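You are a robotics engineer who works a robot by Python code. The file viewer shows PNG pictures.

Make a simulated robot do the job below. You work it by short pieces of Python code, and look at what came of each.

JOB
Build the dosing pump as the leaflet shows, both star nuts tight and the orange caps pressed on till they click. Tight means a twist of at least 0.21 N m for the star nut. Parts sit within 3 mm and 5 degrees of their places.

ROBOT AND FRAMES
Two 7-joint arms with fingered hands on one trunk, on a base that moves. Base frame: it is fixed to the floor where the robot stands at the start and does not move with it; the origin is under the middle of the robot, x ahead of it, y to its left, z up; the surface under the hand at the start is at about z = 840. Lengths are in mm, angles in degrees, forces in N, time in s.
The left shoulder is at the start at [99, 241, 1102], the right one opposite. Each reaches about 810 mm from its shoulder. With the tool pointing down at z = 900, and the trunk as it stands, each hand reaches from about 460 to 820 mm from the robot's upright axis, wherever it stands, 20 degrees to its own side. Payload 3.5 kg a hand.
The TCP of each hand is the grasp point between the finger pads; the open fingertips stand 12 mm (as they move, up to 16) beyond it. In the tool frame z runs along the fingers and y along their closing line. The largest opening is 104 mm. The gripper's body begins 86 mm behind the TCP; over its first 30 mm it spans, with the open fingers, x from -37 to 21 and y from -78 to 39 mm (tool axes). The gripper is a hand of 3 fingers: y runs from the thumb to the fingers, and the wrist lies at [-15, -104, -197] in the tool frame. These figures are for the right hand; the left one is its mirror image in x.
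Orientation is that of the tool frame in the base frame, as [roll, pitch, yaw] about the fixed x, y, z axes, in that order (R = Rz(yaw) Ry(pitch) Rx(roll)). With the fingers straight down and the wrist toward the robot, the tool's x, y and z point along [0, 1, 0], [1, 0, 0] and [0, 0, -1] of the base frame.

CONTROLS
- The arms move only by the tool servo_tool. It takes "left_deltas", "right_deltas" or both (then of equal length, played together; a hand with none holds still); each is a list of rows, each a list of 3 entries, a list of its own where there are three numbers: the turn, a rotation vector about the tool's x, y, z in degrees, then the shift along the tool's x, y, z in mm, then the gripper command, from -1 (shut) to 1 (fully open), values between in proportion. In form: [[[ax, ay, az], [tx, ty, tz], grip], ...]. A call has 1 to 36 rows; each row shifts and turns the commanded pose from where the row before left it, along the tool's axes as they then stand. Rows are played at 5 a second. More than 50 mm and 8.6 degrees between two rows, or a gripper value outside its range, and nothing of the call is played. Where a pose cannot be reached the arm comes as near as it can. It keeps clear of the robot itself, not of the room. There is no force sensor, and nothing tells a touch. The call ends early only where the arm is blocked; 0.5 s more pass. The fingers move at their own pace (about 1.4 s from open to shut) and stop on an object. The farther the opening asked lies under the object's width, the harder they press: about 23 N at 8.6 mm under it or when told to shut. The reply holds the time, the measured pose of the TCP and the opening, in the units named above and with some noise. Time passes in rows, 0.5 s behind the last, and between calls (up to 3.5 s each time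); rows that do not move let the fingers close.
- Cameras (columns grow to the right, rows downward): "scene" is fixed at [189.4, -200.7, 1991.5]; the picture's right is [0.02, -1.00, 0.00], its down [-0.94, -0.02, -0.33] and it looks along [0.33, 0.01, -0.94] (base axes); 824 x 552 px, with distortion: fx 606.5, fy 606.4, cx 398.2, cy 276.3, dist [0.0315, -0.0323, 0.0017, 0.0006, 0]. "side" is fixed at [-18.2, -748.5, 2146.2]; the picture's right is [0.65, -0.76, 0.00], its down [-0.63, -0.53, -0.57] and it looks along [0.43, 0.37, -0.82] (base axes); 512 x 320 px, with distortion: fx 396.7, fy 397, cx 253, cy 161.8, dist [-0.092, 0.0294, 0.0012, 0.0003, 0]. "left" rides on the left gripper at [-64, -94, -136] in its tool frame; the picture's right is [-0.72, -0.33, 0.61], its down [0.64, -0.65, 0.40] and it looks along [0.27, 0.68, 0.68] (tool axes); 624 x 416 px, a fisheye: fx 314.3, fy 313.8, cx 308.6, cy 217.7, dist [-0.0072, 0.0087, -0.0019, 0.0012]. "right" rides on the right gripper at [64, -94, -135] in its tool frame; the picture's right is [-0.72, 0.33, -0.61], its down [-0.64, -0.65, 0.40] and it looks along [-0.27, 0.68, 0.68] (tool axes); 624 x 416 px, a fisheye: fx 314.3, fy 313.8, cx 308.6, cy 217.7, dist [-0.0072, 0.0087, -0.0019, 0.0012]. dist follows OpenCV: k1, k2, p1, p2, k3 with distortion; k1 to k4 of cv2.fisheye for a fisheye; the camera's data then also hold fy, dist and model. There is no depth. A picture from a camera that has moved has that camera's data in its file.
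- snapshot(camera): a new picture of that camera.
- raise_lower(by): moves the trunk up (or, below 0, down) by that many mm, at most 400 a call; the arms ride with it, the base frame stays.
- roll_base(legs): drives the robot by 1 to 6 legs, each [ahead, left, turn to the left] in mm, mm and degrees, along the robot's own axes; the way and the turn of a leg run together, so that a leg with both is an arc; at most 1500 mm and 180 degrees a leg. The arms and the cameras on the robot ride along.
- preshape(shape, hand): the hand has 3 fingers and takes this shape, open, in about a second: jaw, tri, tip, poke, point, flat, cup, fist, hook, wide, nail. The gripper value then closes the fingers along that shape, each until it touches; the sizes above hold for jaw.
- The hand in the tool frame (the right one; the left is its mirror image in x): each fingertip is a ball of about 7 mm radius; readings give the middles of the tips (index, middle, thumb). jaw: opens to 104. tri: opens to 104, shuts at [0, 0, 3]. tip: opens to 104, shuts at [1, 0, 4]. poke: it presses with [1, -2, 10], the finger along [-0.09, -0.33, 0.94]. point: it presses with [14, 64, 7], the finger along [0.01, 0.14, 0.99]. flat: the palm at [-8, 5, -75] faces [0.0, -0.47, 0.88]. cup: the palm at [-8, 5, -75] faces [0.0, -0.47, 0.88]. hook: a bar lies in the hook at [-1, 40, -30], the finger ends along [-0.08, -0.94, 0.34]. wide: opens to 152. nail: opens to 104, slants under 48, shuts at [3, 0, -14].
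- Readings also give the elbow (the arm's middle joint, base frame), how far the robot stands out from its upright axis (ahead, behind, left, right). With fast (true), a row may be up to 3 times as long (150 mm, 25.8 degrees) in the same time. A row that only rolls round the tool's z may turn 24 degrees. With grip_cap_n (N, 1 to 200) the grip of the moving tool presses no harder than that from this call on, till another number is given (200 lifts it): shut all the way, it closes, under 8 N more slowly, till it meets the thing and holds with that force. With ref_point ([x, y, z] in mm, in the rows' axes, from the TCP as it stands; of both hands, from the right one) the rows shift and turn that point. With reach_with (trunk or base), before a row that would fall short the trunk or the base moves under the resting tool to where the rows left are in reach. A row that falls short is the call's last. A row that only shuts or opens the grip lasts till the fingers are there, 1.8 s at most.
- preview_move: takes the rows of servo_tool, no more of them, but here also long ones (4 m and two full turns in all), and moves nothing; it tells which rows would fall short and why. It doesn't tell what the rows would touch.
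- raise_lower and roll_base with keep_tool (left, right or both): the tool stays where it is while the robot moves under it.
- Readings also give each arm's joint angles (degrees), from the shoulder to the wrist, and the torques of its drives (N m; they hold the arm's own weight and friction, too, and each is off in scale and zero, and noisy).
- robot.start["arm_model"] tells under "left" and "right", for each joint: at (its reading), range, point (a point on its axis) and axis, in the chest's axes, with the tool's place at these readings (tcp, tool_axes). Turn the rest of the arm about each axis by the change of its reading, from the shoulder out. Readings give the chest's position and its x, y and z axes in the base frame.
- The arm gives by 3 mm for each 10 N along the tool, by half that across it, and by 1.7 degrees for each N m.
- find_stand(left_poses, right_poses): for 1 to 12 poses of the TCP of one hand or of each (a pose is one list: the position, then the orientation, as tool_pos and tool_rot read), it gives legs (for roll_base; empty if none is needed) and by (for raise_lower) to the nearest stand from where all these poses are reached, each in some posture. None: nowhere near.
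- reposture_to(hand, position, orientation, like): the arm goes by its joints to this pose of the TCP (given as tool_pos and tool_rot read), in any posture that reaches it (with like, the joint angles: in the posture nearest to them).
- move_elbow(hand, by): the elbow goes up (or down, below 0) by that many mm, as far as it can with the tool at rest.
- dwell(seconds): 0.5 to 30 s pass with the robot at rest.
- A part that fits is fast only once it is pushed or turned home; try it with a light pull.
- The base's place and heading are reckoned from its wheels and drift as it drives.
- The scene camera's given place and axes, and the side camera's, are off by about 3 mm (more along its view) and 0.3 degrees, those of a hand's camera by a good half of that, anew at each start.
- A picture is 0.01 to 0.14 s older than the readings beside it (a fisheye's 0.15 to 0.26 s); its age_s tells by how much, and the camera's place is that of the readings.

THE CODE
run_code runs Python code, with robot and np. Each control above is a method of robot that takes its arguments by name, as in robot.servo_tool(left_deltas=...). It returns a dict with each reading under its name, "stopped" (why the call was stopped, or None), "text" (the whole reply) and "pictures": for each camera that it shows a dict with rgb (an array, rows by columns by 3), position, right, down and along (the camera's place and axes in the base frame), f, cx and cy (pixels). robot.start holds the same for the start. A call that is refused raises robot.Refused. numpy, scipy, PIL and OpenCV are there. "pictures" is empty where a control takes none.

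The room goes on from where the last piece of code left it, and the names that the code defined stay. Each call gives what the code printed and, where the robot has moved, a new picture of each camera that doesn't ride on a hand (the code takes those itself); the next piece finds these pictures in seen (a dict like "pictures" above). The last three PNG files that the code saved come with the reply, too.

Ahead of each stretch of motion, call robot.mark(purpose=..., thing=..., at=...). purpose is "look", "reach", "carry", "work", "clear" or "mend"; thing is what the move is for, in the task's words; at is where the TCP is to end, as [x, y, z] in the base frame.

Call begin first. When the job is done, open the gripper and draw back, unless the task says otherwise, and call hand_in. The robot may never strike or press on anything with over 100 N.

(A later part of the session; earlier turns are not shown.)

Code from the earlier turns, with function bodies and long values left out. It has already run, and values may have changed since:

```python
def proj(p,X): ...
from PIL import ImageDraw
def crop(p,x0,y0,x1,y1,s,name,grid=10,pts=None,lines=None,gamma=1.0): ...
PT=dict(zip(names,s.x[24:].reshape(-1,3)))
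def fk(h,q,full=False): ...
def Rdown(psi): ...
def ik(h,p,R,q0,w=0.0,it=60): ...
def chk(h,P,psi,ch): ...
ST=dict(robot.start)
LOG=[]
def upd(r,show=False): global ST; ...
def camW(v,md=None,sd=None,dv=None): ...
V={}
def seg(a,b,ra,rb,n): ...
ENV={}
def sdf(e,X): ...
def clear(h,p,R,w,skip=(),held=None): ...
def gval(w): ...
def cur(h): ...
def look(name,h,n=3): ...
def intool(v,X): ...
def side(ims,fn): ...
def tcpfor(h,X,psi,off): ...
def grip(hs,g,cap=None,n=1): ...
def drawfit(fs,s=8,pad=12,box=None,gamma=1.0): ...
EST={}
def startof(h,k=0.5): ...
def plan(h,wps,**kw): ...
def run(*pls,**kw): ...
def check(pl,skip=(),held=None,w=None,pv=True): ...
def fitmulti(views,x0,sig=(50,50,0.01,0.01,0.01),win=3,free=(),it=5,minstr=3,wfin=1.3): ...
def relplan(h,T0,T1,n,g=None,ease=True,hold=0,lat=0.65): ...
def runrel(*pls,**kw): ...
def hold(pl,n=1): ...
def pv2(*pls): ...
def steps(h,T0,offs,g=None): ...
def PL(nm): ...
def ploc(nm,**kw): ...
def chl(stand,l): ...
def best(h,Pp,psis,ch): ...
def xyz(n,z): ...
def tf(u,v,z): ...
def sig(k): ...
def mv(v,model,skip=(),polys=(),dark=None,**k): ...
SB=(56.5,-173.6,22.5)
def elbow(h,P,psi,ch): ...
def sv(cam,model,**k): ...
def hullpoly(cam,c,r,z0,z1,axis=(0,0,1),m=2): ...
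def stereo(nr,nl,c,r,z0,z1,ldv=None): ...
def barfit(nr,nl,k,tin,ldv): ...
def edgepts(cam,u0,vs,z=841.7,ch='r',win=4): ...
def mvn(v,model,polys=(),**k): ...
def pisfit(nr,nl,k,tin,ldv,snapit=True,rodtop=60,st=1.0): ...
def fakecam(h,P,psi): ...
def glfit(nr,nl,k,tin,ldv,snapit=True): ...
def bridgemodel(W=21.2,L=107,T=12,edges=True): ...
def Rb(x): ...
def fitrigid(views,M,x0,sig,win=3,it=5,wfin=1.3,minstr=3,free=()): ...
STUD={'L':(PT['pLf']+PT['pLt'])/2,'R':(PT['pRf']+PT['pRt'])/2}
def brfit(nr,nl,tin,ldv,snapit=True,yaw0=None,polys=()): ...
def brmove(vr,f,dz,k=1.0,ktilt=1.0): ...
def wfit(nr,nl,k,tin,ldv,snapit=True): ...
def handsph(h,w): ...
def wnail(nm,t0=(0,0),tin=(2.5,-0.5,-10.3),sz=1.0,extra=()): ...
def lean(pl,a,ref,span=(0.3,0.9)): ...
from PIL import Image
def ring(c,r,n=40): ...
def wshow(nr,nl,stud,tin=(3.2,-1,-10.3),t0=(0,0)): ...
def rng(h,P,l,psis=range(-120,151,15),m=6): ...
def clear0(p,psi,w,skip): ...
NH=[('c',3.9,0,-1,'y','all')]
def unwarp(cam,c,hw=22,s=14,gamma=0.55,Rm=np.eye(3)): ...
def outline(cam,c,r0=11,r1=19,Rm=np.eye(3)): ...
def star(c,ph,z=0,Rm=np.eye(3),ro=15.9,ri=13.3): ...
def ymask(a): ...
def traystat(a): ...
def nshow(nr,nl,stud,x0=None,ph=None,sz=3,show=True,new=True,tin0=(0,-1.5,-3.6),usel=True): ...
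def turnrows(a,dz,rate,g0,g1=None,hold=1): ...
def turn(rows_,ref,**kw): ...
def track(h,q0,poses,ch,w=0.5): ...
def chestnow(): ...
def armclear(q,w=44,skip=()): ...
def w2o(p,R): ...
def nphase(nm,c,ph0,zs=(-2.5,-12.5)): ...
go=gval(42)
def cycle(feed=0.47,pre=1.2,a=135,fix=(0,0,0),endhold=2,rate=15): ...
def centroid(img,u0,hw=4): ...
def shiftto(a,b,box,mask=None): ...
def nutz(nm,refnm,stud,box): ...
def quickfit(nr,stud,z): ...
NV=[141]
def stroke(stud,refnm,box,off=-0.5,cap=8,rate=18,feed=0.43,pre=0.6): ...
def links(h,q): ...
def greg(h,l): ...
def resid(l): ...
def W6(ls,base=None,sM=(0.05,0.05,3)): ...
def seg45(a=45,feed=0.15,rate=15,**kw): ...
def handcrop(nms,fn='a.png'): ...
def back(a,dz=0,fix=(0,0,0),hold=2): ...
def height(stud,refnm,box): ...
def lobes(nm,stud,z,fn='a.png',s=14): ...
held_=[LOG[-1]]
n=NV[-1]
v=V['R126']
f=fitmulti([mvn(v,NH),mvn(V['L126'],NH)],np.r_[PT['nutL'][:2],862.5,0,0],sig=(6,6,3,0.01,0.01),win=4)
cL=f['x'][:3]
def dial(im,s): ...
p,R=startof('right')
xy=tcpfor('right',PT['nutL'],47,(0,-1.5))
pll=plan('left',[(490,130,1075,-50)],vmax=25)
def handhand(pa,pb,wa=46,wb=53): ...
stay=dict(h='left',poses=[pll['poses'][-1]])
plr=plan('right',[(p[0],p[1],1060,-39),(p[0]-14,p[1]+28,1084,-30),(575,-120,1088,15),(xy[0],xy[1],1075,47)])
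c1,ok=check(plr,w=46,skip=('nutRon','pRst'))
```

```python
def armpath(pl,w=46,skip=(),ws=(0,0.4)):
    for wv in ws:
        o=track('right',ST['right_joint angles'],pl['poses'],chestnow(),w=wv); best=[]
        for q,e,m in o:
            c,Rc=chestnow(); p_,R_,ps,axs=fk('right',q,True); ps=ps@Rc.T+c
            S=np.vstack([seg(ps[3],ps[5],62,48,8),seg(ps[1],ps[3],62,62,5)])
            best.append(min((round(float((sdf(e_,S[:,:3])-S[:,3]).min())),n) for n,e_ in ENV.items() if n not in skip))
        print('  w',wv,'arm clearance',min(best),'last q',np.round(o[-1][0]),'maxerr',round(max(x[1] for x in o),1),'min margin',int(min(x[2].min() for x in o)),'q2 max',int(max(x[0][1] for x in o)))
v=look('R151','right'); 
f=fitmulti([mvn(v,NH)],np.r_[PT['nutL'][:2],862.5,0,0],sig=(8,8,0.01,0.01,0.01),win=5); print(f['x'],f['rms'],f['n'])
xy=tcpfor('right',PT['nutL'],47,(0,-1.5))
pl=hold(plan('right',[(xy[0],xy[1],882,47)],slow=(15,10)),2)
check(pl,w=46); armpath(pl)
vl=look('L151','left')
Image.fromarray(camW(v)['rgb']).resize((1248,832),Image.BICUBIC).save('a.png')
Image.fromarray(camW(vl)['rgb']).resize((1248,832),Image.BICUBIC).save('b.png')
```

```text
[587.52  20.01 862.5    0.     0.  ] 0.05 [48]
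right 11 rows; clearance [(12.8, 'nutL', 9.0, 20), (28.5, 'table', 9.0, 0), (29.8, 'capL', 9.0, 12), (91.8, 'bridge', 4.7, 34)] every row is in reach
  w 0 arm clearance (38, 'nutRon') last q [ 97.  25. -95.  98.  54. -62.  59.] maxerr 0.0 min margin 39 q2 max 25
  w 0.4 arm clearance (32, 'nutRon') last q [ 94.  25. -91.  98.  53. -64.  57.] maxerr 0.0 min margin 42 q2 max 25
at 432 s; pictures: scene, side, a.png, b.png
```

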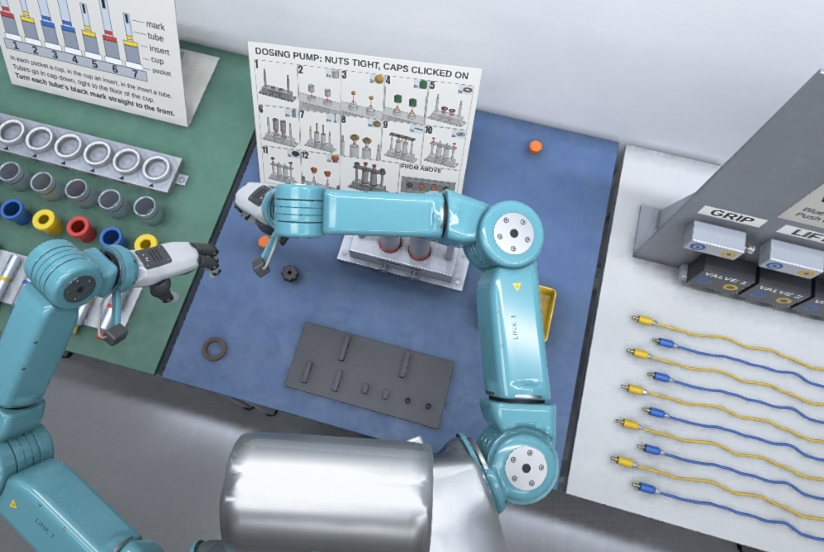

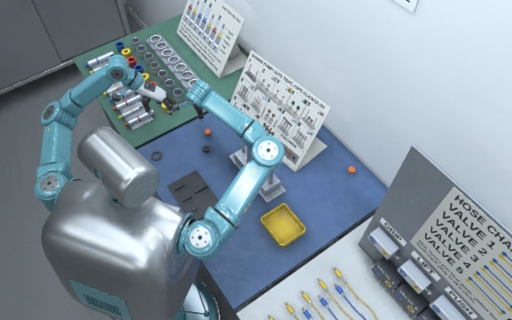

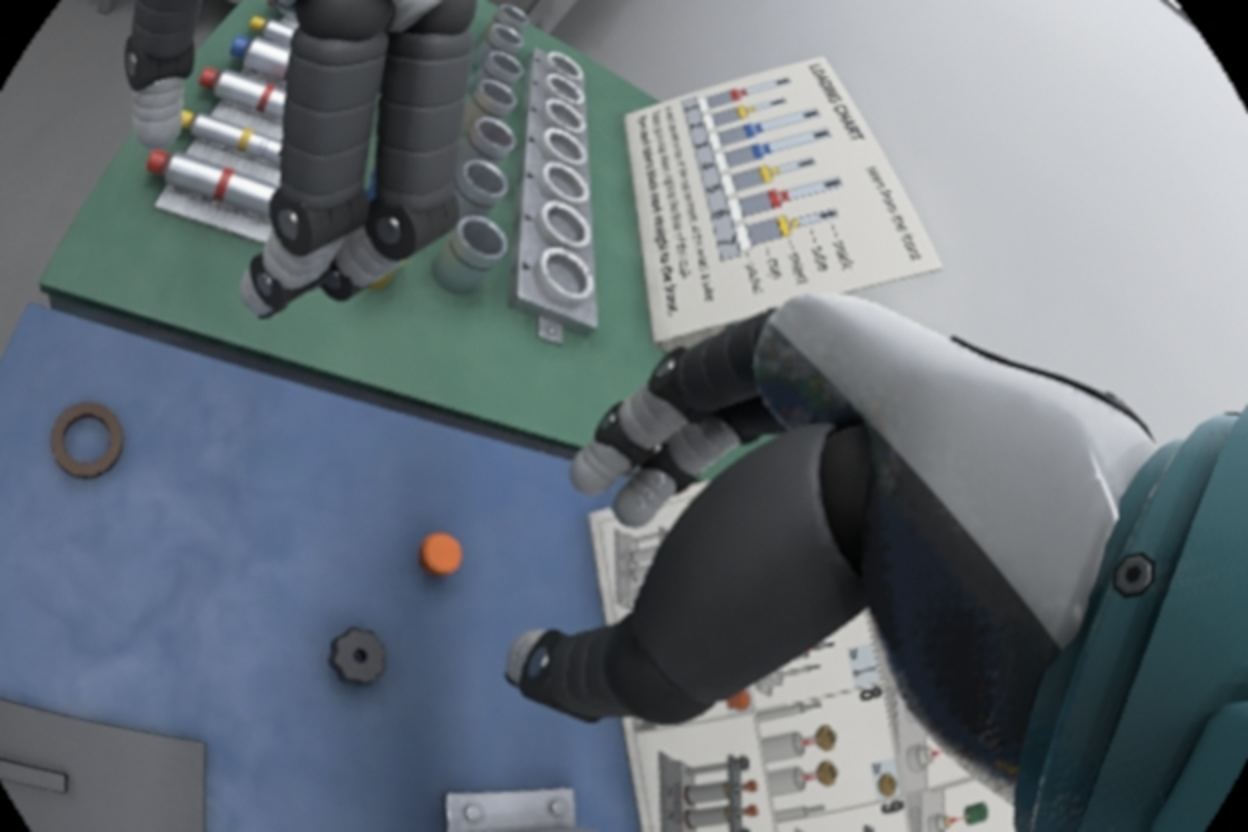

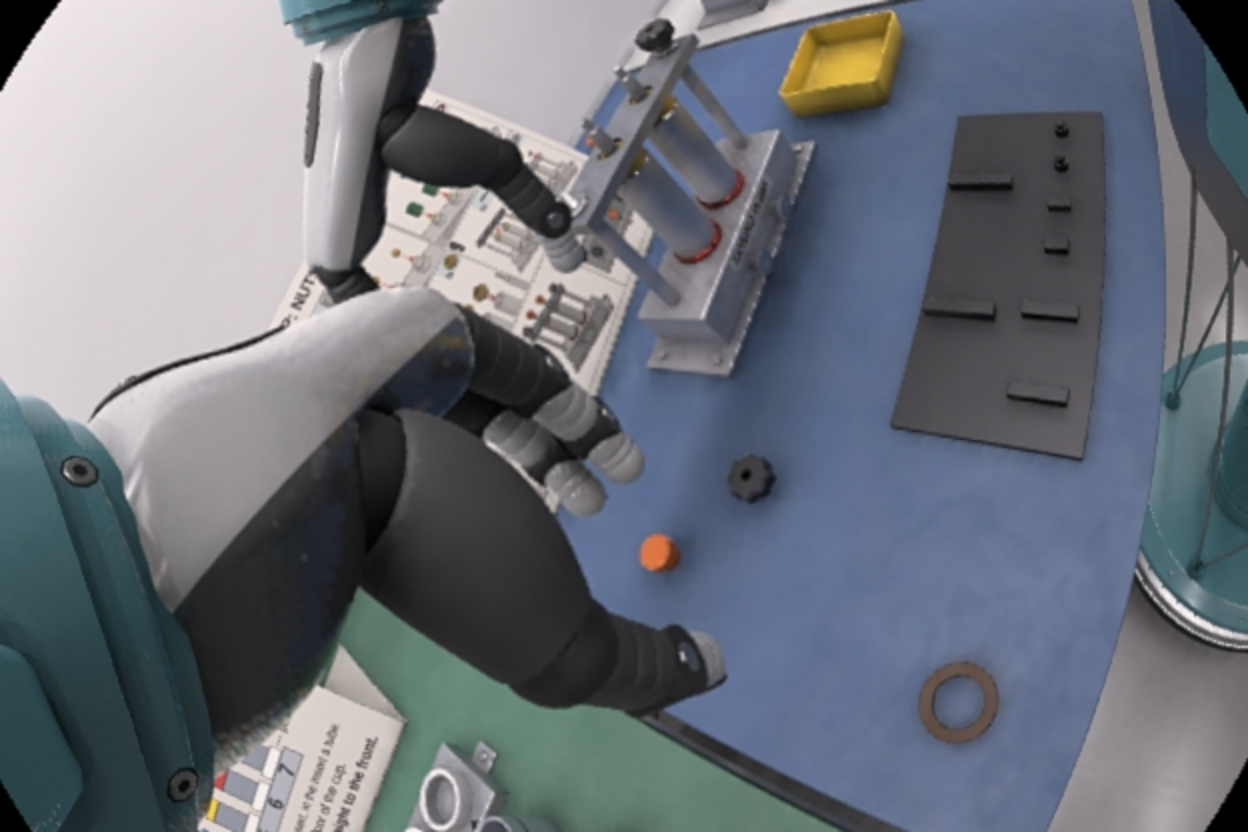

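```python
def selfmotion(P,R,q0,ch,n=14,step=5):
    c,Rc=ch; pc=Rc.T@(np.array(P,float)-c); Rl=Rc.T@R; q,e,m=ik('right',pc,Rl,q0,w=0.0,it=80); out=[q]
    for sg in (1,-1):
        qq=q.copy(); prev=None
        for k in range(n):
            pp,RR,ps,axs=fk('right',qq,True); J=np.vstack([np.cross(axs,pp-ps).T/200,axs.T]); nv=np.linalg.svd(J)[2][-1]
            if prev is None: nv*=sg*np.sign(nv[0])
            else: nv*=np.sign(nv@prev)
            prev=nv; qq,e,m=ik('right',pc,Rl,qq+nv*step*2,w=0,it=20)
            if e>1: break
            out=out+[qq] if sg>0 else [qq]+out
    return out
def armgap(q,ch):
    c,Rc=ch; p_,R_,ps,axs=fk('right',q,True); ps=ps@Rc.T+c; ax=Rc@axs[3]
    el=ps[3]; S=np.vstack([seg(el-ax*25,el+ax*25,48,48,3),seg(el,ps[5],42,42,8),seg(ps[1],el,48,48,6)])
    return np.round(el),min((round(float((sdf(e_,S[:,:3])-S[:,3]).min())),n) for n,e_ in ENV.items())
print('elbow now',armgap(ST['right_joint angles'],chestnow()),ST['right_elbow'])
for nm,P,psi in (('nutL',np.r_[xy,859],47),('capL',np.r_[PT['capL'][:2],859],47)):
    print(nm)
    for q in selfmotion(P,Rdown(psi),[97,25,-95,98,54,-62,59],chestnow(),n=8): print('  ',np.round(q),armgap(q,chestnow()))
```

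```text
elbow now (array([ 521., -340., 1208.]), (120, 'nutRon')) [521.9, -343.0, 1208.4]
nutL
   [ 58.  13. -47.  97.  27. -86.  28.] (array([ 459., -312.,  942.]), (32, 'tray'))
   [ 62.  16. -52.  97.  31. -83.  32.] (array([ 473., -322.,  958.]), (32, 'tray'))
   [ 66.  18. -58.  97.  35. -80.  37.] (array([ 486., -330.,  976.]), (41, 'tray'))
   [ 70.  21. -64.  97.  38. -77.  41.] (array([ 497., -337.,  994.]), (42, 'bridge'))
   [ 75.  23. -70.  97.  41. -74.  45.] (array([ 506., -342., 1014.]), (38, 'bridge'))
   [ 80.  24. -77.  97.  44. -71.  49.] (array([ 514., -344., 1034.]), (35, 'bridge'))
   [ 85.  25. -83.  97.  47. -67.  52.] (array([ 521., -346., 1055.]), (37, 'nutRon'))
   [ 90.  25. -90.  97.  49. -64.  56.] (array([ 526., -345., 1077.]), (40, 'nutRon'))
   [ 95.  25. -96.  97.  52. -60.  60.] (array([ 529., -343., 1098.]), (47, 'nutRon'))
   [ 100.   24. -103.   97.   54.  -56.   63.] (array([ 530., -338., 1120.]), (54, 'nutRon'))
   [ 104.   23. -109.   97.   56.  -52.   67.] (array([ 530., -333., 1141.]), (65, 'nutRon'))
   [ 109.   21. -115.   97.   57.  -48.   70.] (array([ 528., -325., 1162.]), (79, 'rodR'))
   [ 114.   19. -121.   97.   59.  -43.   74.] (array([ 524., -315., 1183.]), (84, 'bridge'))
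   [ 118.   16. -127.   97.   60.  -39.   78.] (array([ 518., -304., 1202.]), (84, 'bridge'))
   [ 122.   13. -133.   97.   61.  -34.   83.] (array([ 510., -291., 1221.]), (84, 'bridge'))
   [ 125.    9. -138.   97.   61.  -29.   88.] (array([ 500., -277., 1237.]), (84, 'bridge'))
   [ 128.    5. -143.   97.   60.  -25.   93.] (array([ 490., -263., 1251.]), (84, 'bridge'))
capL
   [ 66.   1. -42.  69.  26. -76.  17.] (array([ 462., -245.,  977.]), (50, 'bridge'))
   [ 69.   4. -48.  69.  31. -74.  21.] (array([ 473., -255.,  987.]), (47, 'bridge'))
   [ 72.   6. -54.  69.  35. -71.  24.] (array([ 483., -263., 1000.]), (45, 'bridge'))
   [ 75.   8. -61.  69.  40. -69.  28.] (array([ 492., -269., 1014.]), (44, 'bridge'))
   [ 79.  10. -68.  69.  44. -66.  31.] (array([ 500., -274., 1029.]), (42, 'nutRon'))
   [ 83.  11. -74.  69.  49. -63.  35.] (array([ 506., -277., 1045.]), (42, 'nutRon'))
   [ 86.  12. -81.  69.  53. -60.  38.] (array([ 512., -279., 1062.]), (43, 'nutRon'))
   [ 90.  12. -88.  69.  57. -56.  40.] (array([ 515., -280., 1079.]), (41, 'nutRon'))
   [ 94.  12. -95.  69.  62. -53.  43.] (array([ 518., -278., 1096.]), (42, 'nutRon'))
   [  98.   12. -101.   69.   66.  -49.   46.] (array([ 518., -275., 1113.]), (48, 'nutRon'))
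   [ 102.   11. -108.   69.   70.  -45.   48.] (array([ 518., -271., 1130.]), (54, 'bridge'))
   [ 106.    9. -115.   69.   75.  -41.   50.] (array([ 516., -265., 1147.]), (56, 'bridge'))
   [ 109.    8. -121.   69.   79.  -37.   51.] (array([ 512., -257., 1163.]), (59, 'bridge'))
   [ 113.    5. -128.   69.   84.  -33.   52.] (array([ 507., -249., 1177.]), (61, 'bridge'))
   [ 116.    3. -134.   69.   89.  -28.   53.] (array([ 500., -239., 1190.]), (63, 'bridge'))
   [ 118.    0. -140.   69.   95.  -24.   52.] (array([ 493., -229., 1201.]), (66, 'bridge'))
   [ 120.   -3. -145.   69.  102.  -21.   51.] (array([ 485., -219., 1210.]), (68, 'bridge'))
at 432 s; pictures: none, as the robot has not moved
```

```python
r=run(pl); print(ST['right_joint angles'],ST['right_elbow'])
v=look('R152','right')
f=fitmulti([mvn(v,NH)],np.r_[PT['nutL'][:2],862.5,0,0],sig=(8,8,0.01,0.01,0.01),win=5); print(f['x'],f['rms'],f['n'],intool(v,f['x'][:3]))
side([drawfit(f['per'][0],s=6,pad=40,gamma=0.55),dial(unwarp(camW(v),f['x'][:3]-[0,0,2],s=12),12)],'a.png')
```

```text
right at [587.3   21.17 880.4 ] err [-1.95  0.32 -1.6 ] rot [-179.5, 0.0, 136.8] w 46.2 t 434.7
[97.1, 24.7, -95.1, 98.1, 54.7, -61.9, 59.2] [529.8, -341.7, 1109.4]
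[587.2   20.22 862.5   -0.     0.  ] 0.1 [48] [-1.19 -1.42 18.17]
at 435 s; pictures: scene, side, a.png
```

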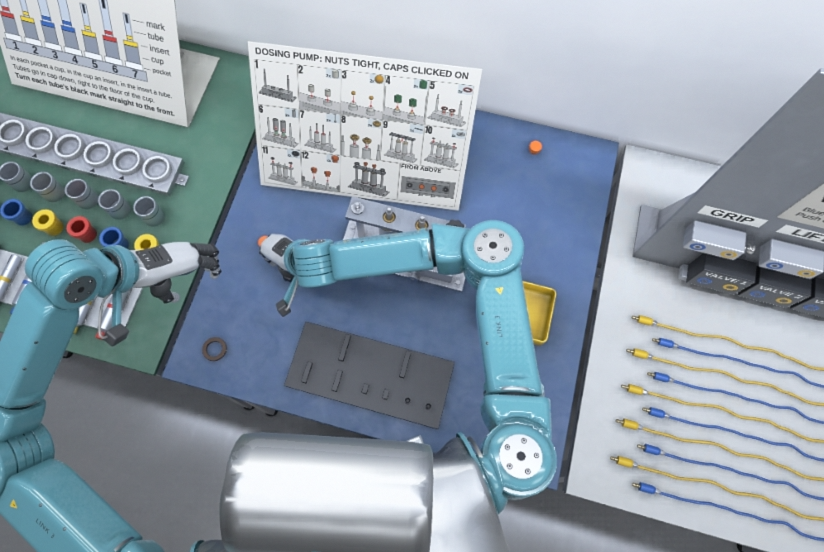

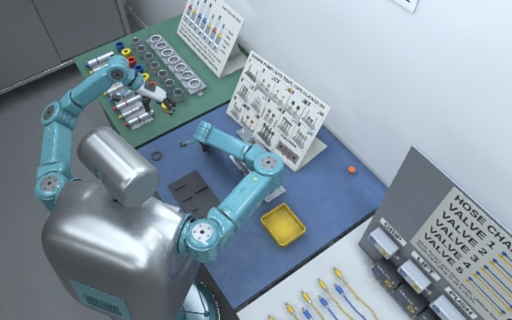

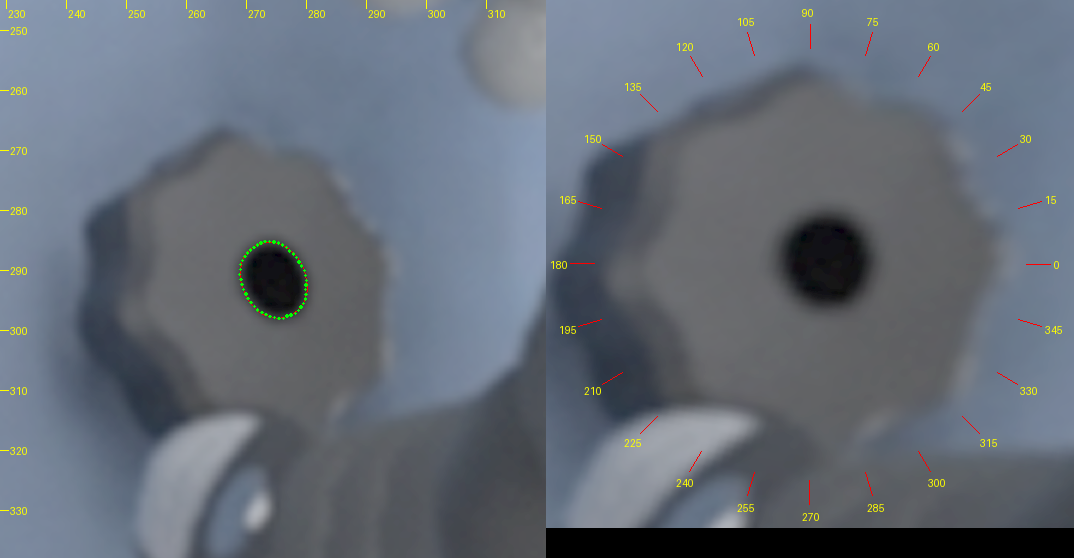

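```python
T0=cur('right'); ti=intool(v,f['x'][:3]); d=T0[1]@(ti-np.array([-0.3,-1.5,-3.8])); print(d)
pl=relplan('right',T0,(T0[0]+d,Rdown(47)),4,hold=2); pl['gs'][-1]=-1
r=runrel(pl,grip_cap_n=12)
v=look('R153','right'); print(ST['right_fingertips'])
f=fitmulti([mvn(v,NH)],np.r_[f['x'][:3],0,0],sig=(6,6,0.01,20,20),win=5); print(f['x'],f['rms'],f['n'],intool(v,f['x'][:3]))
cam=camW(v); c=f['x'][:3]
L=[proj(cam,star(c,2,z)) for z in (-2.5,-12.5)]
side([crop(cam,245,235,335,325,6,None,gamma=0.55),crop(cam,245,235,335,325,6,None,lines=L,gamma=0.55)],'a.png')
```

```text
[  0.57  -0.69 -21.97]
right at [587.31  19.57 858.9 ] moved [  0.   -1.6 -21.5] asked [  0.57  -0.69 -21.97] rot [-179.8, 0.2, 137.2] w 25.3 t 437.0
[[8.9, 19.5, 3.8], [-8.9, 18.8, 4.3], [-0.5, -22.6, 3.1]]
[586.23  18.3  862.5    0.02  -1.91] 0.09 [48] [ 0.26 -2.37 -3.55]
at 437 s; pictures: scene, side, a.png
```

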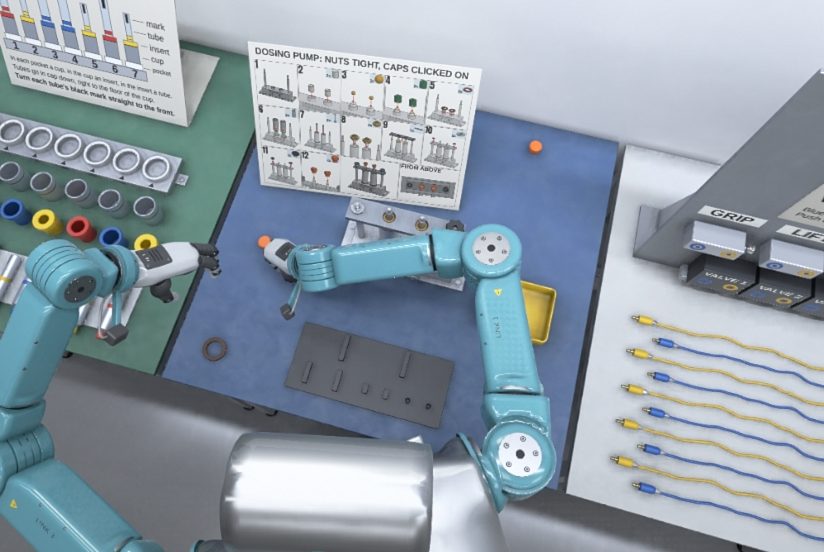

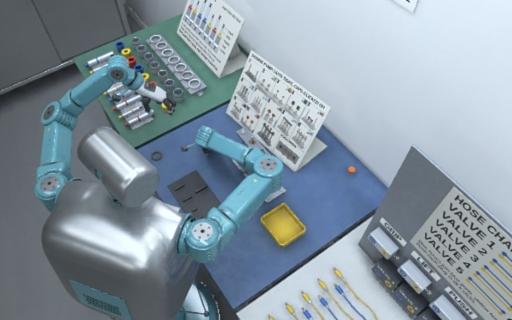

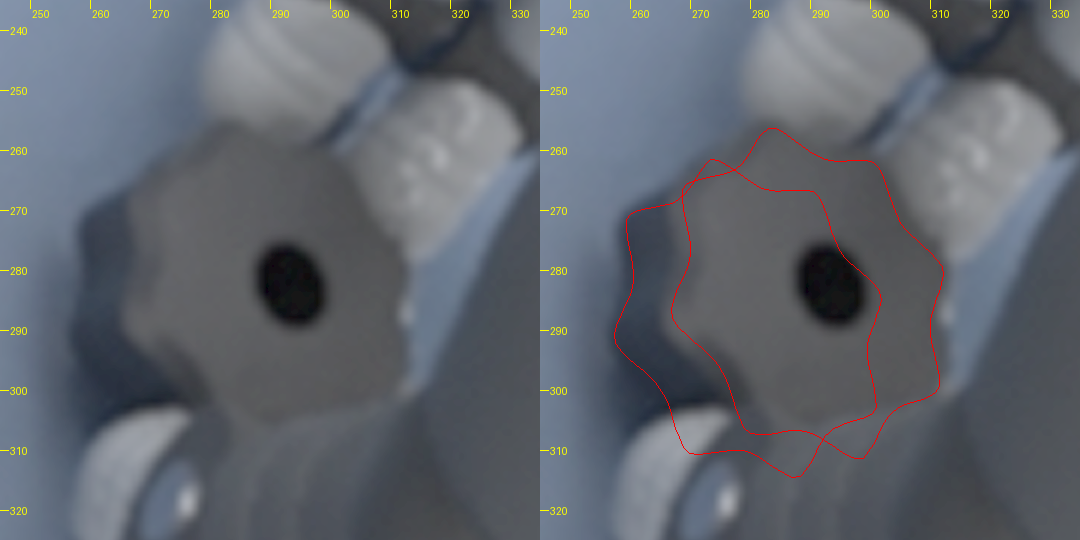

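```python
tin=np.array([-0.4,-1.7,-3.7]); psi=47
xy=tcpfor('right',STUD['L'],psi,tin[:2])
p,R=startof('right')
held=np.array([[tin[0],tin[1],4,16.5],[tin[0],tin[1],10,8]])
pl=plan('right',[(p[0],p[1]-1,885,47),(600,-15,1010,47),(630,-80,1070,47),(xy[0]-4,xy[1]+6,1068,psi),(xy[0],xy[1],1053,psi)],slow=(15,8),vmax=38,acc=11)
pl=hold(pl,2); pl['poses']=[(p,R)]+pl['poses']; pl['gs']=np.r_[-1,pl['gs']]
c_,ok=check(pl,w=24,held=held,skip=('nutL','table')); armpath(pl); print(min(handhand(pl,dict(h='left',poses=[cur('left')]))))
if ok and c_>0:
    robot.mark(purpose='carry',thing='left star nut',at=[float(xy[0]),float(xy[1]),1037.0])
    r=run(pl); ENV.pop('nutL',None); print(ST['right_joint angles'])
    vr=look('R154','right'); vl=look('L154','left')
    ploc('R154'); ploc('L154')
    Image.fromarray(camW(vr)['rgb']).resize((1248,832),Image.BICUBIC).save('a.png')
    Image.fromarray(camW(vl)['rgb']).resize((1248,832),Image.BICUBIC).save('b.png')
```

```text
right 17 rows; clearance [(0.5, 'pLst', 15.0, 42), (21.4, 'bridge', 15.0, 42), (27.2, 'capL', 0.0, 12), (28.8, 'rodL', 15.0, 21)] every row is in reach
  w 0 arm clearance (29, 'nutRon') last q [112.  48. -83. 100.  82. -71.  31.] maxerr 0.0 min margin 40 q2 max 47
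  w 0.4 arm clearance (26, 'nutRon') last q [115.  48. -87. 100.  83. -69.  31.] maxerr 0.0 min margin 42 q2 max 47
82
right at [ 659.25 -121.15 1052.6 ] err [ 0.59 -0.89 -0.4 ] rot [-180.0, 0.2, 136.8] w 25.1 t 440.5
[113.0, 47.8, -83.2, 100.3, 82.2, -71.6, 30.8]
R154 dv [ 0.41 -0.77 -0.61 -0.01 -0.   -0.01] sd [0.32 0.18 0.87] rms 0.15 [24, 23, 0, 0, 49, 0, 34, 0, 31, 27, 0]
L154 dv [-0.79 -0.19  1.1   0.03 -0.02 -0.09] sd [0.53 0.47 0.6 ] rms 0.15 [24, 24, 24, 15, 71, 95, 66, 16, 56, 27, 9]
at 441 s; pictures: scene, side, a.png, b.png
```

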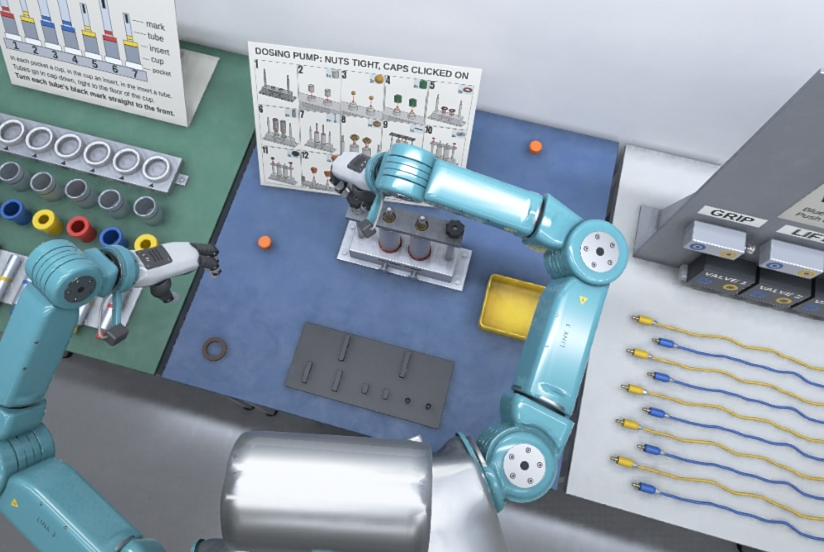

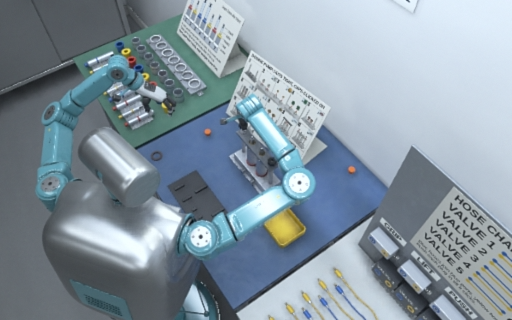

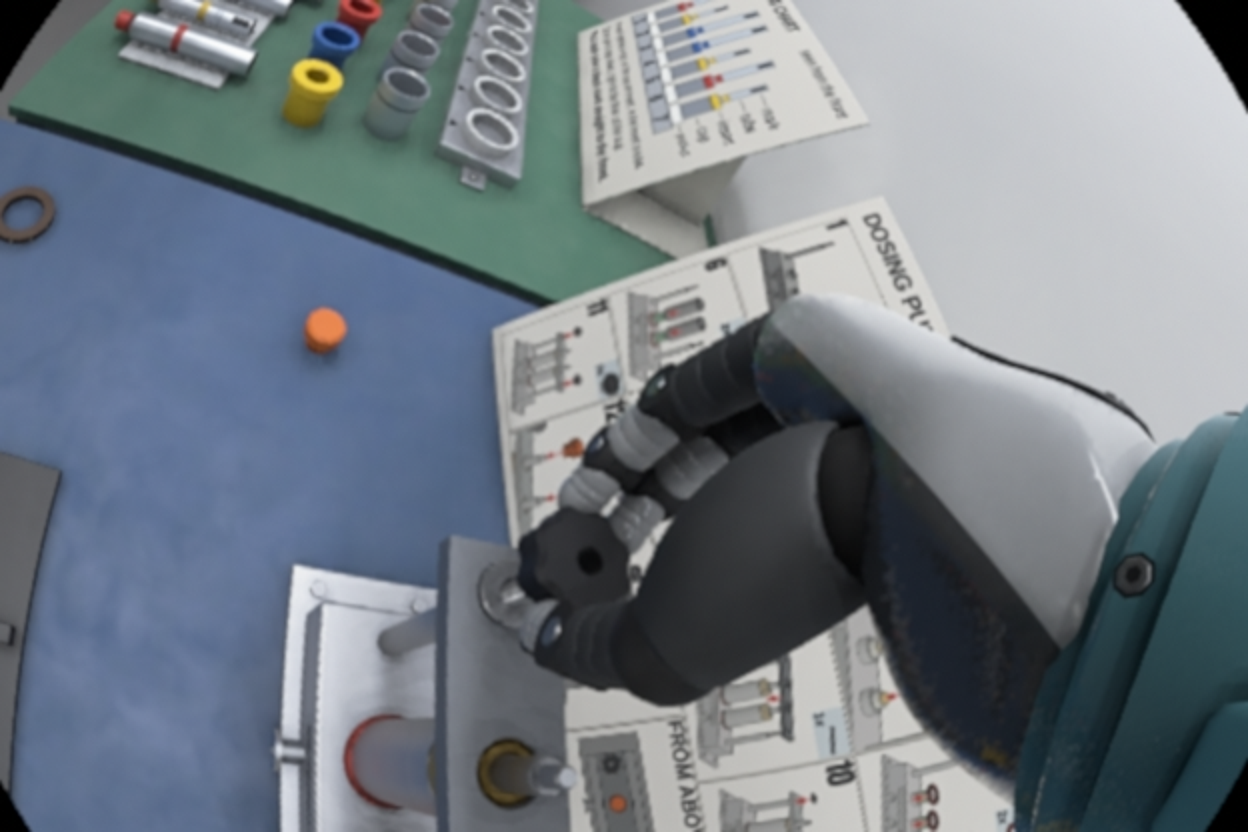

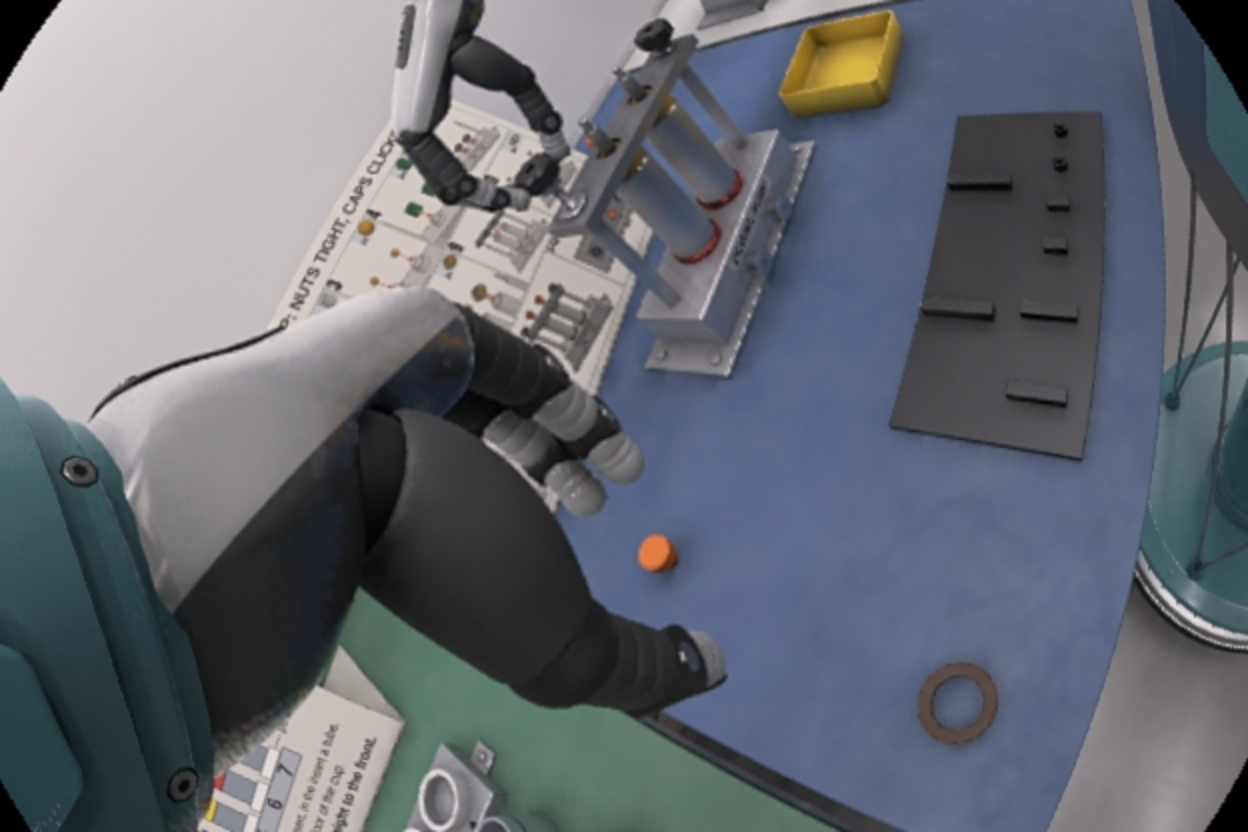

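```python
f=nshow('R154','L154','L',new=False,tin0=(0,-1,-4))
```

```text
R154 dv [ 0.41 -0.77 -0.61 -0.01 -0.   -0.01] sd [0.32 0.18 0.87] rms 0.15 [24, 23, 0, 0, 49, 0, 34, 0, 31, 27, 0]
L154 dv [-0.8  -0.19  1.11  0.03 -0.02 -0.09] sd [0.53 0.47 0.6 ] rms 0.15 [24, 24, 24, 15, 71, 95, 66, 16, 56, 27, 9]
top [ 658.75 -121.88 1056.74] tilt [ 0.78 -2.41] sd [0.11 0.06 0.11 1.51 1.02] 0.15 [48, 46] tool [ 0.53 -0.96 -4.06] 
 top-stud [ 0.96 -0.1  25.74] bottom-stud [1.83 0.18 4.96] psi 46.88095152275813 [[8.9, 19.5, 3.8], [-8.0, 17.7, 4.1], [0.0, -22.2, 3.1]]
at 441 s; pictures: a.png, b.png
```

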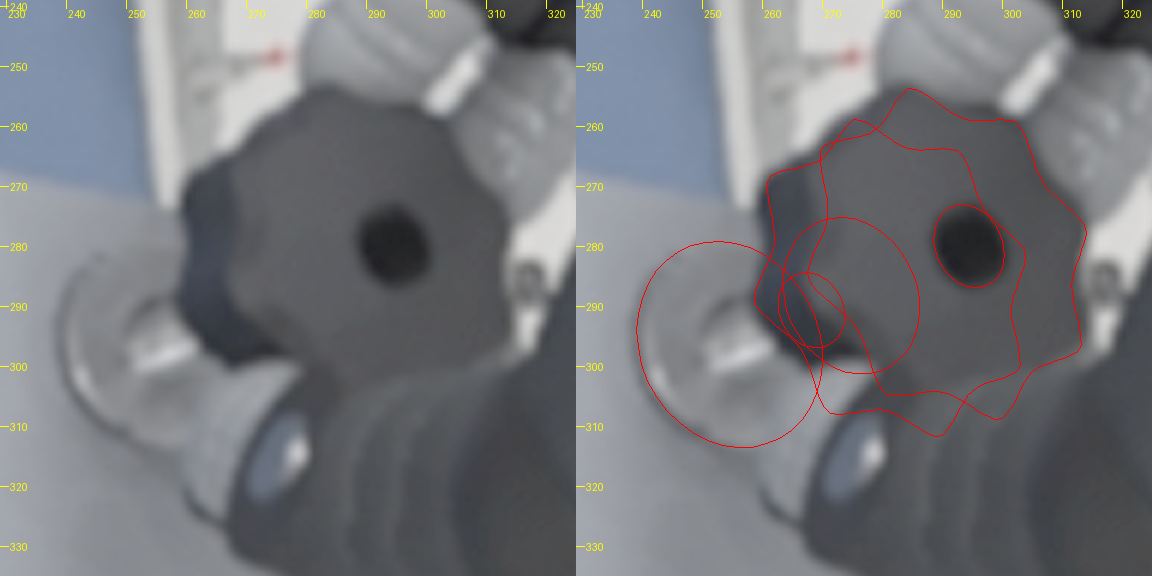

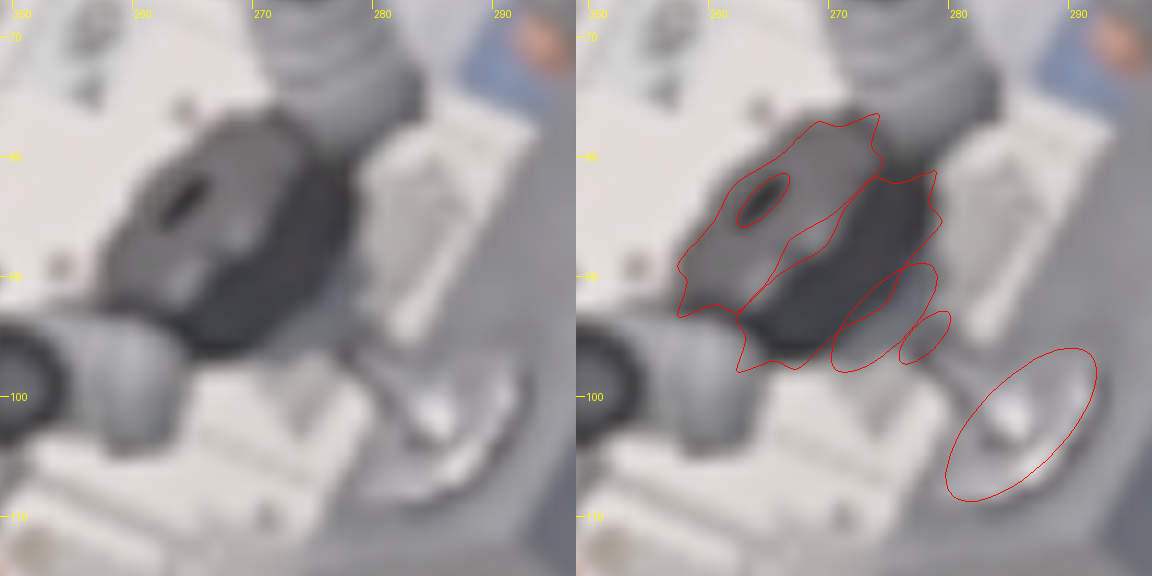

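```python
T0=cur('right'); print(W6(LOG[-1])[0]); b0=[LOG[-1]]
r=runrel(steps('right',T0,[(-1.2,0,-2),(-1.2,0,-4.5),(-1.2,0,-6.5),(-1.2,0,-8.5),(-1.2,0,-8.5)]))
x,_=W6(LOG[-1],b0); print(x)
f=nshow('R155','L155','L',tin0=(0.5,-1,-4.1))
if x[2]<3 and f['x'][2]<1050:
    e=np.r_[STUD['L'][:2],1040.3]-f['x'][:3]; e[:2]*=0.6; print(e); T0=cur('right')
    r=runrel(steps('right',T0,[(e[0],e[1],e[2]*t) for t in (0.3,0.6,0.85,1,1,1)]))
    print(W6(LOG[-1],b0)[0])
    f=nshow('R156','L156','L',tin0=(0.5,-1,-4.1))
```

```text
[-0.1  -0.25  0.1  -0.01  0.01 -0.03]
right at [ 658.75 -120.35 1044.5 ] moved [-0.5  0.8 -8.1] asked [-1.2  0.  -8.5] rot [-180.0, 0.2, 136.8] w 25.7 t 441.6
[-0.11 -0.51  0.19  0.01  0.    0.12]
R155 dv [ 0.28 -1.56 -0.2   0.   -0.   -0.02] sd [0.32 0.17 0.86] rms 0.15 [24, 21, 0, 0, 52, 0, 34, 0, 31, 27, 0]
L155 dv [-1.01 -0.11  1.44  0.02 -0.01 -0.1 ] sd [0.53 0.48 0.61] rms 0.2 [24, 24, 24, 18, 72, 94, 65, 15, 56, 27, 9]
top [ 657.96 -122.42 1049.7 ] tilt [ 0.21 -2.15] sd [0.09 0.06 0.1  1.28 1.01] 0.1 [44, 48] tool [ 0.81 -1.38 -4.79] 
 top-stud [ 0.17 -0.64 18.7 ] bottom-stud [ 0.95 -0.57 -2.09] psi 46.889147051394204 [[8.9, 19.5, 3.8], [-8.0, 17.7, 4.1], [0.0, -22.2, 3.1]]
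[-0.1   0.39 -9.4 ]
right at [ 658.55 -119.45 1036.8 ] moved [-0.2  0.9 -7.7] asked [-0.1   0.39 -9.4 ] rot [179.9, 0.2, 136.8] w 24.1 t 442.9
[ 0.86 -0.73  3.65 -0.   -0.03  0.  ]
R156 dv [ 0.21 -0.66 -0.85  0.   -0.   -0.01] sd [0.32 0.17 0.85] rms 0.16 [24, 24, 0, 0, 55, 0, 33, 0, 30, 27, 0]
L156 dv [-0.41  0.88  1.26  0.03 -0.01 -0.08] sd [0.53 0.45 0.59] rms 0.15 [24, 24, 24, 21, 74, 96, 65, 16, 56, 27, 9]
top [ 657.89 -122.24 1041.24] tilt [ 0.73 -2.89] sd [0.12 0.09 0.12 1.72 1.13] 0.15 [41, 48] tool [-0.06 -1.36 -4.58] 
 top-stud [ 0.09 -0.46 10.24] bottom-stud [  1.14  -0.19 -10.53] psi 46.870288183904336 [[9.3, 17.9, 3.7], [-9.3, 17.8, 3.2], [0.0, -22.2, 3.1]]
at 443 s; pictures: scene, side, a.png, b.png
```

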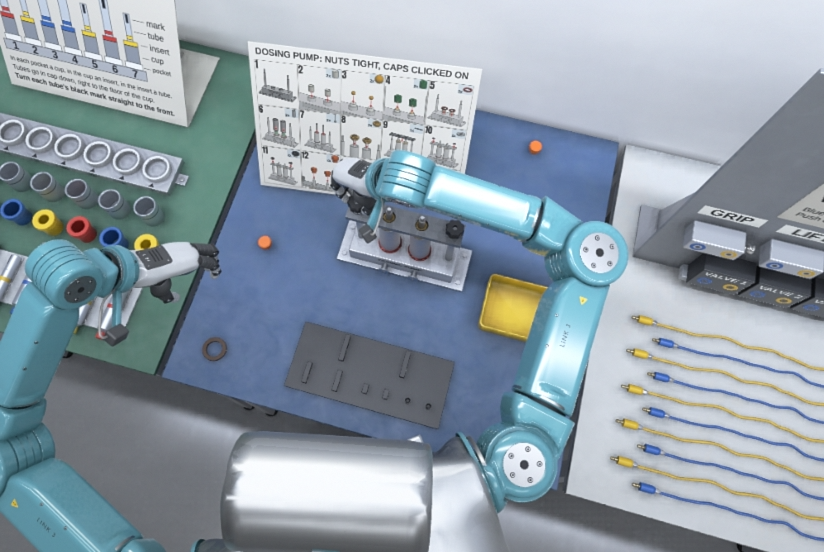

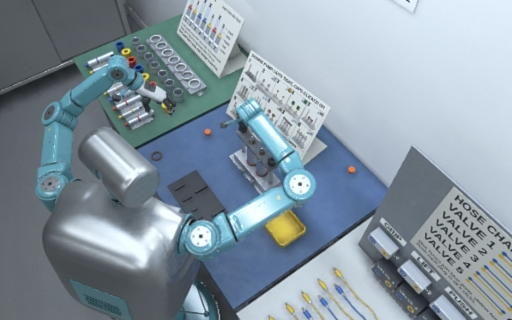

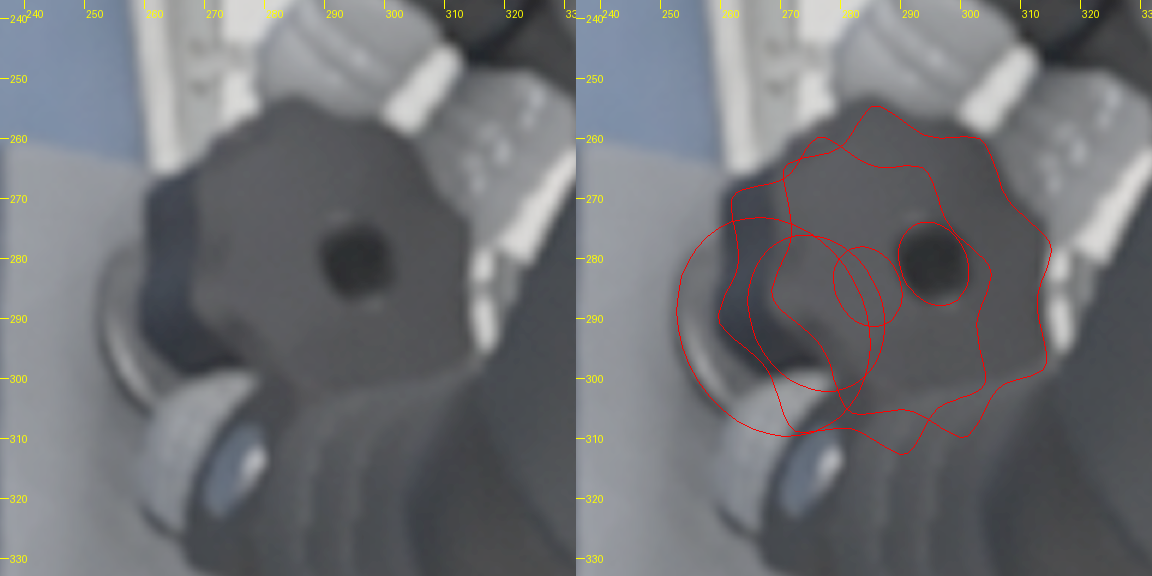

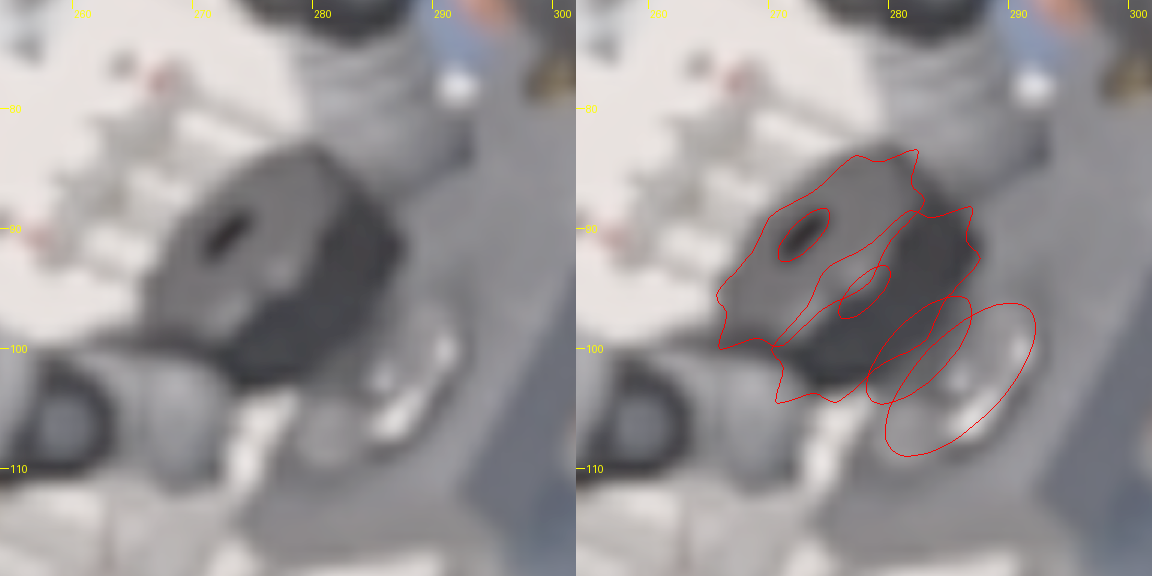

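```python
print(ST["right joints allow a turn about the tool's z of"],ST['right_joint angles'])
for a,b in ((90,135),(97,180),(105,180),(112,180)):
    rw=turnrows(a,0.3,20,-1,hold=0)+turnrows(-b,0,20,go,hold=0)+turnrows(b,0.5,20,-1,hold=0)
    print(a,b,len(rw),robot.preview_move(right_deltas=rw)['text'].split('\n')[0][:300])
P=np.r_[STUD['L'][:2],1034]
o=track('right',ST['right_joint angles'],[(P,Rdown(a)) for a in (47,20,-10,-35,-55,-10,30,60,90,110,125)],chestnow(),w=0.15)
for q,e,m in o: print(np.round(q),round(e,1),int(m.min()),armgap(q,chestnow()))
for a in (-55,-45,75,125): print(a,clear('right',np.r_[tcpfor('right',STUD['L'],a,(0,-1.5)),1032],Rdown(a),42,skip=('pLst','bridge','pLs'))[:3])
```

```text
[150.0, -100.0] [111.2, 48.4, -83.7, 101.7, 80.4, -70.1, 31.8]
90 135 22 every row is in reach
97 180 26 every row is in reach
105 180 27 every row is in reach
112 180 27 every row is in reach
[111.  49. -84. 102.  81. -70.  32.] 0.0 41 (array([ 511., -467., 1170.]), (132, 'nutRon'))
[117.  44. -91. 106.  70. -81.  66.] 0.0 34 (array([ 514., -444., 1192.]), (144, 'nutRon'))
[ 128.   33. -105.  101.   75.  -91.   98.] 0.0 24 (array([ 510., -395., 1240.]), (168, 'rodL'))
[ 135.   21. -118.   90.   89.  -94.  118.] 0.0 20 (array([ 494., -341., 1278.]), (179, 'rodL'))
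[ 136.   13. -125.   79.  101.  -99.  129.] 0.0 16 (array([ 483., -300., 1284.]), (182, 'pLst'))
[ 134.   31. -114.  101.   79.  -85.   99.] 0.0 30 (array([ 499., -391., 1266.]), (172, 'rodL'))
[ 127.   45. -105.  105.   79.  -67.   57.] 0.0 38 (array([ 501., -457., 1225.]), (153, 'rodR'))
[121.  49. -97.  98.  96. -59.  13.] 0.0 46 (array([ 503., -472., 1197.]), (142, 'rodR'))
[113.  45. -89.  83. 116. -68. -31.] 0.0 46 (array([ 515., -451., 1177.]), (130, 'nutRon'))
[110.  39. -85.  70. 123. -81. -55.] 0.0 34 (array([ 525., -418., 1170.]), (119, 'nutRon'))
[111.  33. -86.  58. 128. -91. -72.] 0.0 23 (array([ 529., -385., 1174.]), (106, 'nutRon'))
-55 [(19.1, 'rodL', 11), (22.8, 'glL', 10), (23.4, 'bossL', 10)]
-45 [(25.4, 'glL', 10), (25.6, 'rodL', 10), (27.3, 'bossL', 10)]
75 [(7.0, 'rodL', 22), (20.8, 'bossL', 20), (21.5, 'glL', 20)]
125 [(28.6, 'rodL', 22), (29.3, 'glL', 20), (32.3, 'bossL', 20)]
at 443 s; pictures: scene, side
```

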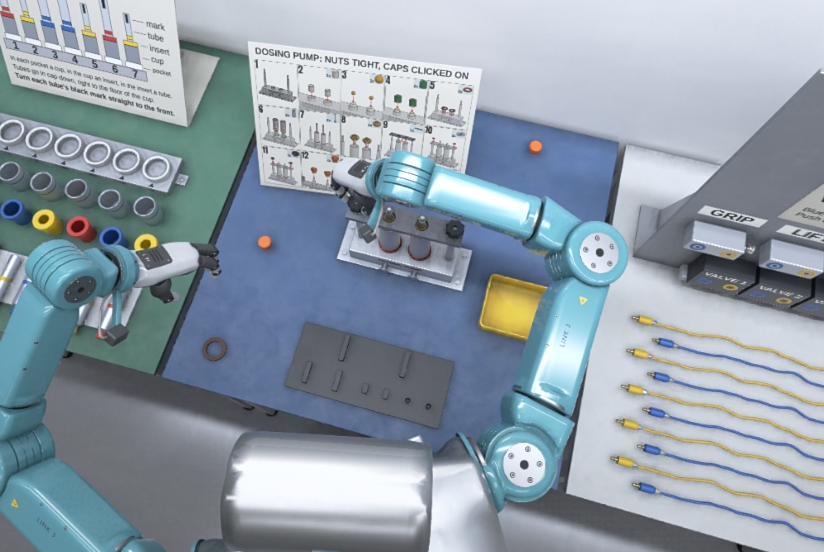

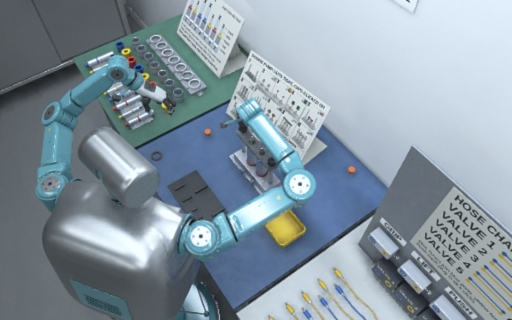

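```python
robot.mark(purpose='work',thing='left star nut',at=[float(STUD['L'][0]),float(STUD['L'][1]),1032.5])
ref=(-0.1,-1.4,0)
r=turn(turnrows(102,0.3,14,-1,hold=1),ref); print(W6(LOG[-1])[0]); look('S0','right')
r=back(180,dz=-1.0)
n=157; NV.append(n); look('R157','right'); look('L157','left'); ploc('R157')
Image.fromarray(camW(V['R157'])['rgb']).resize((1248,832),Image.BICUBIC).save('a.png')
side([crop(camW(V['L157']),250,70,310,120,9,None,gamma=0.6),crop(camW(V['S0']),250,238,330,322,5.4,None,gamma=0.55)],'b.png')
```

```text
at [ 656.65 -123.06 1036.1 ] axis [ 655.76 -121.97 1036.1 ] rot [-179.9, 0.0, 35.3] psi -54.64 w 23.8 t 445.3 None [129.0, 16.6, -113.7, 78.9, 91.7, -106.4, 130.0] [12.89, 0.19, 2.7, -2.13, -0.97, 0.06, 0.15]
[-3.59 -0.33  3.62  0.02  0.01  0.04]
at [ 656.65 -120.16 1036.1 ] axis [ 657.54 -121.24 1036.09] rot [179.8, -0.1, -144.7] psi 125.36 w 41.7 t 448.9 None [110.9, 32.2, -88.2, 57.5, 129.5, -90.6, -73.2] [15.01, -1.02, 3.79, -0.21, 0.43, 0.02, 0.05]
R157 dv [ 0.97  0.29  0.2   0.   -0.01 -0.03] sd [0.32 0.61 1.11] rms 0.25 [0, 0, 0, 0, 1, 0, 0, 48, 0, 11, 0]
at 449 s; pictures: scene, side, a.png, b.png
```

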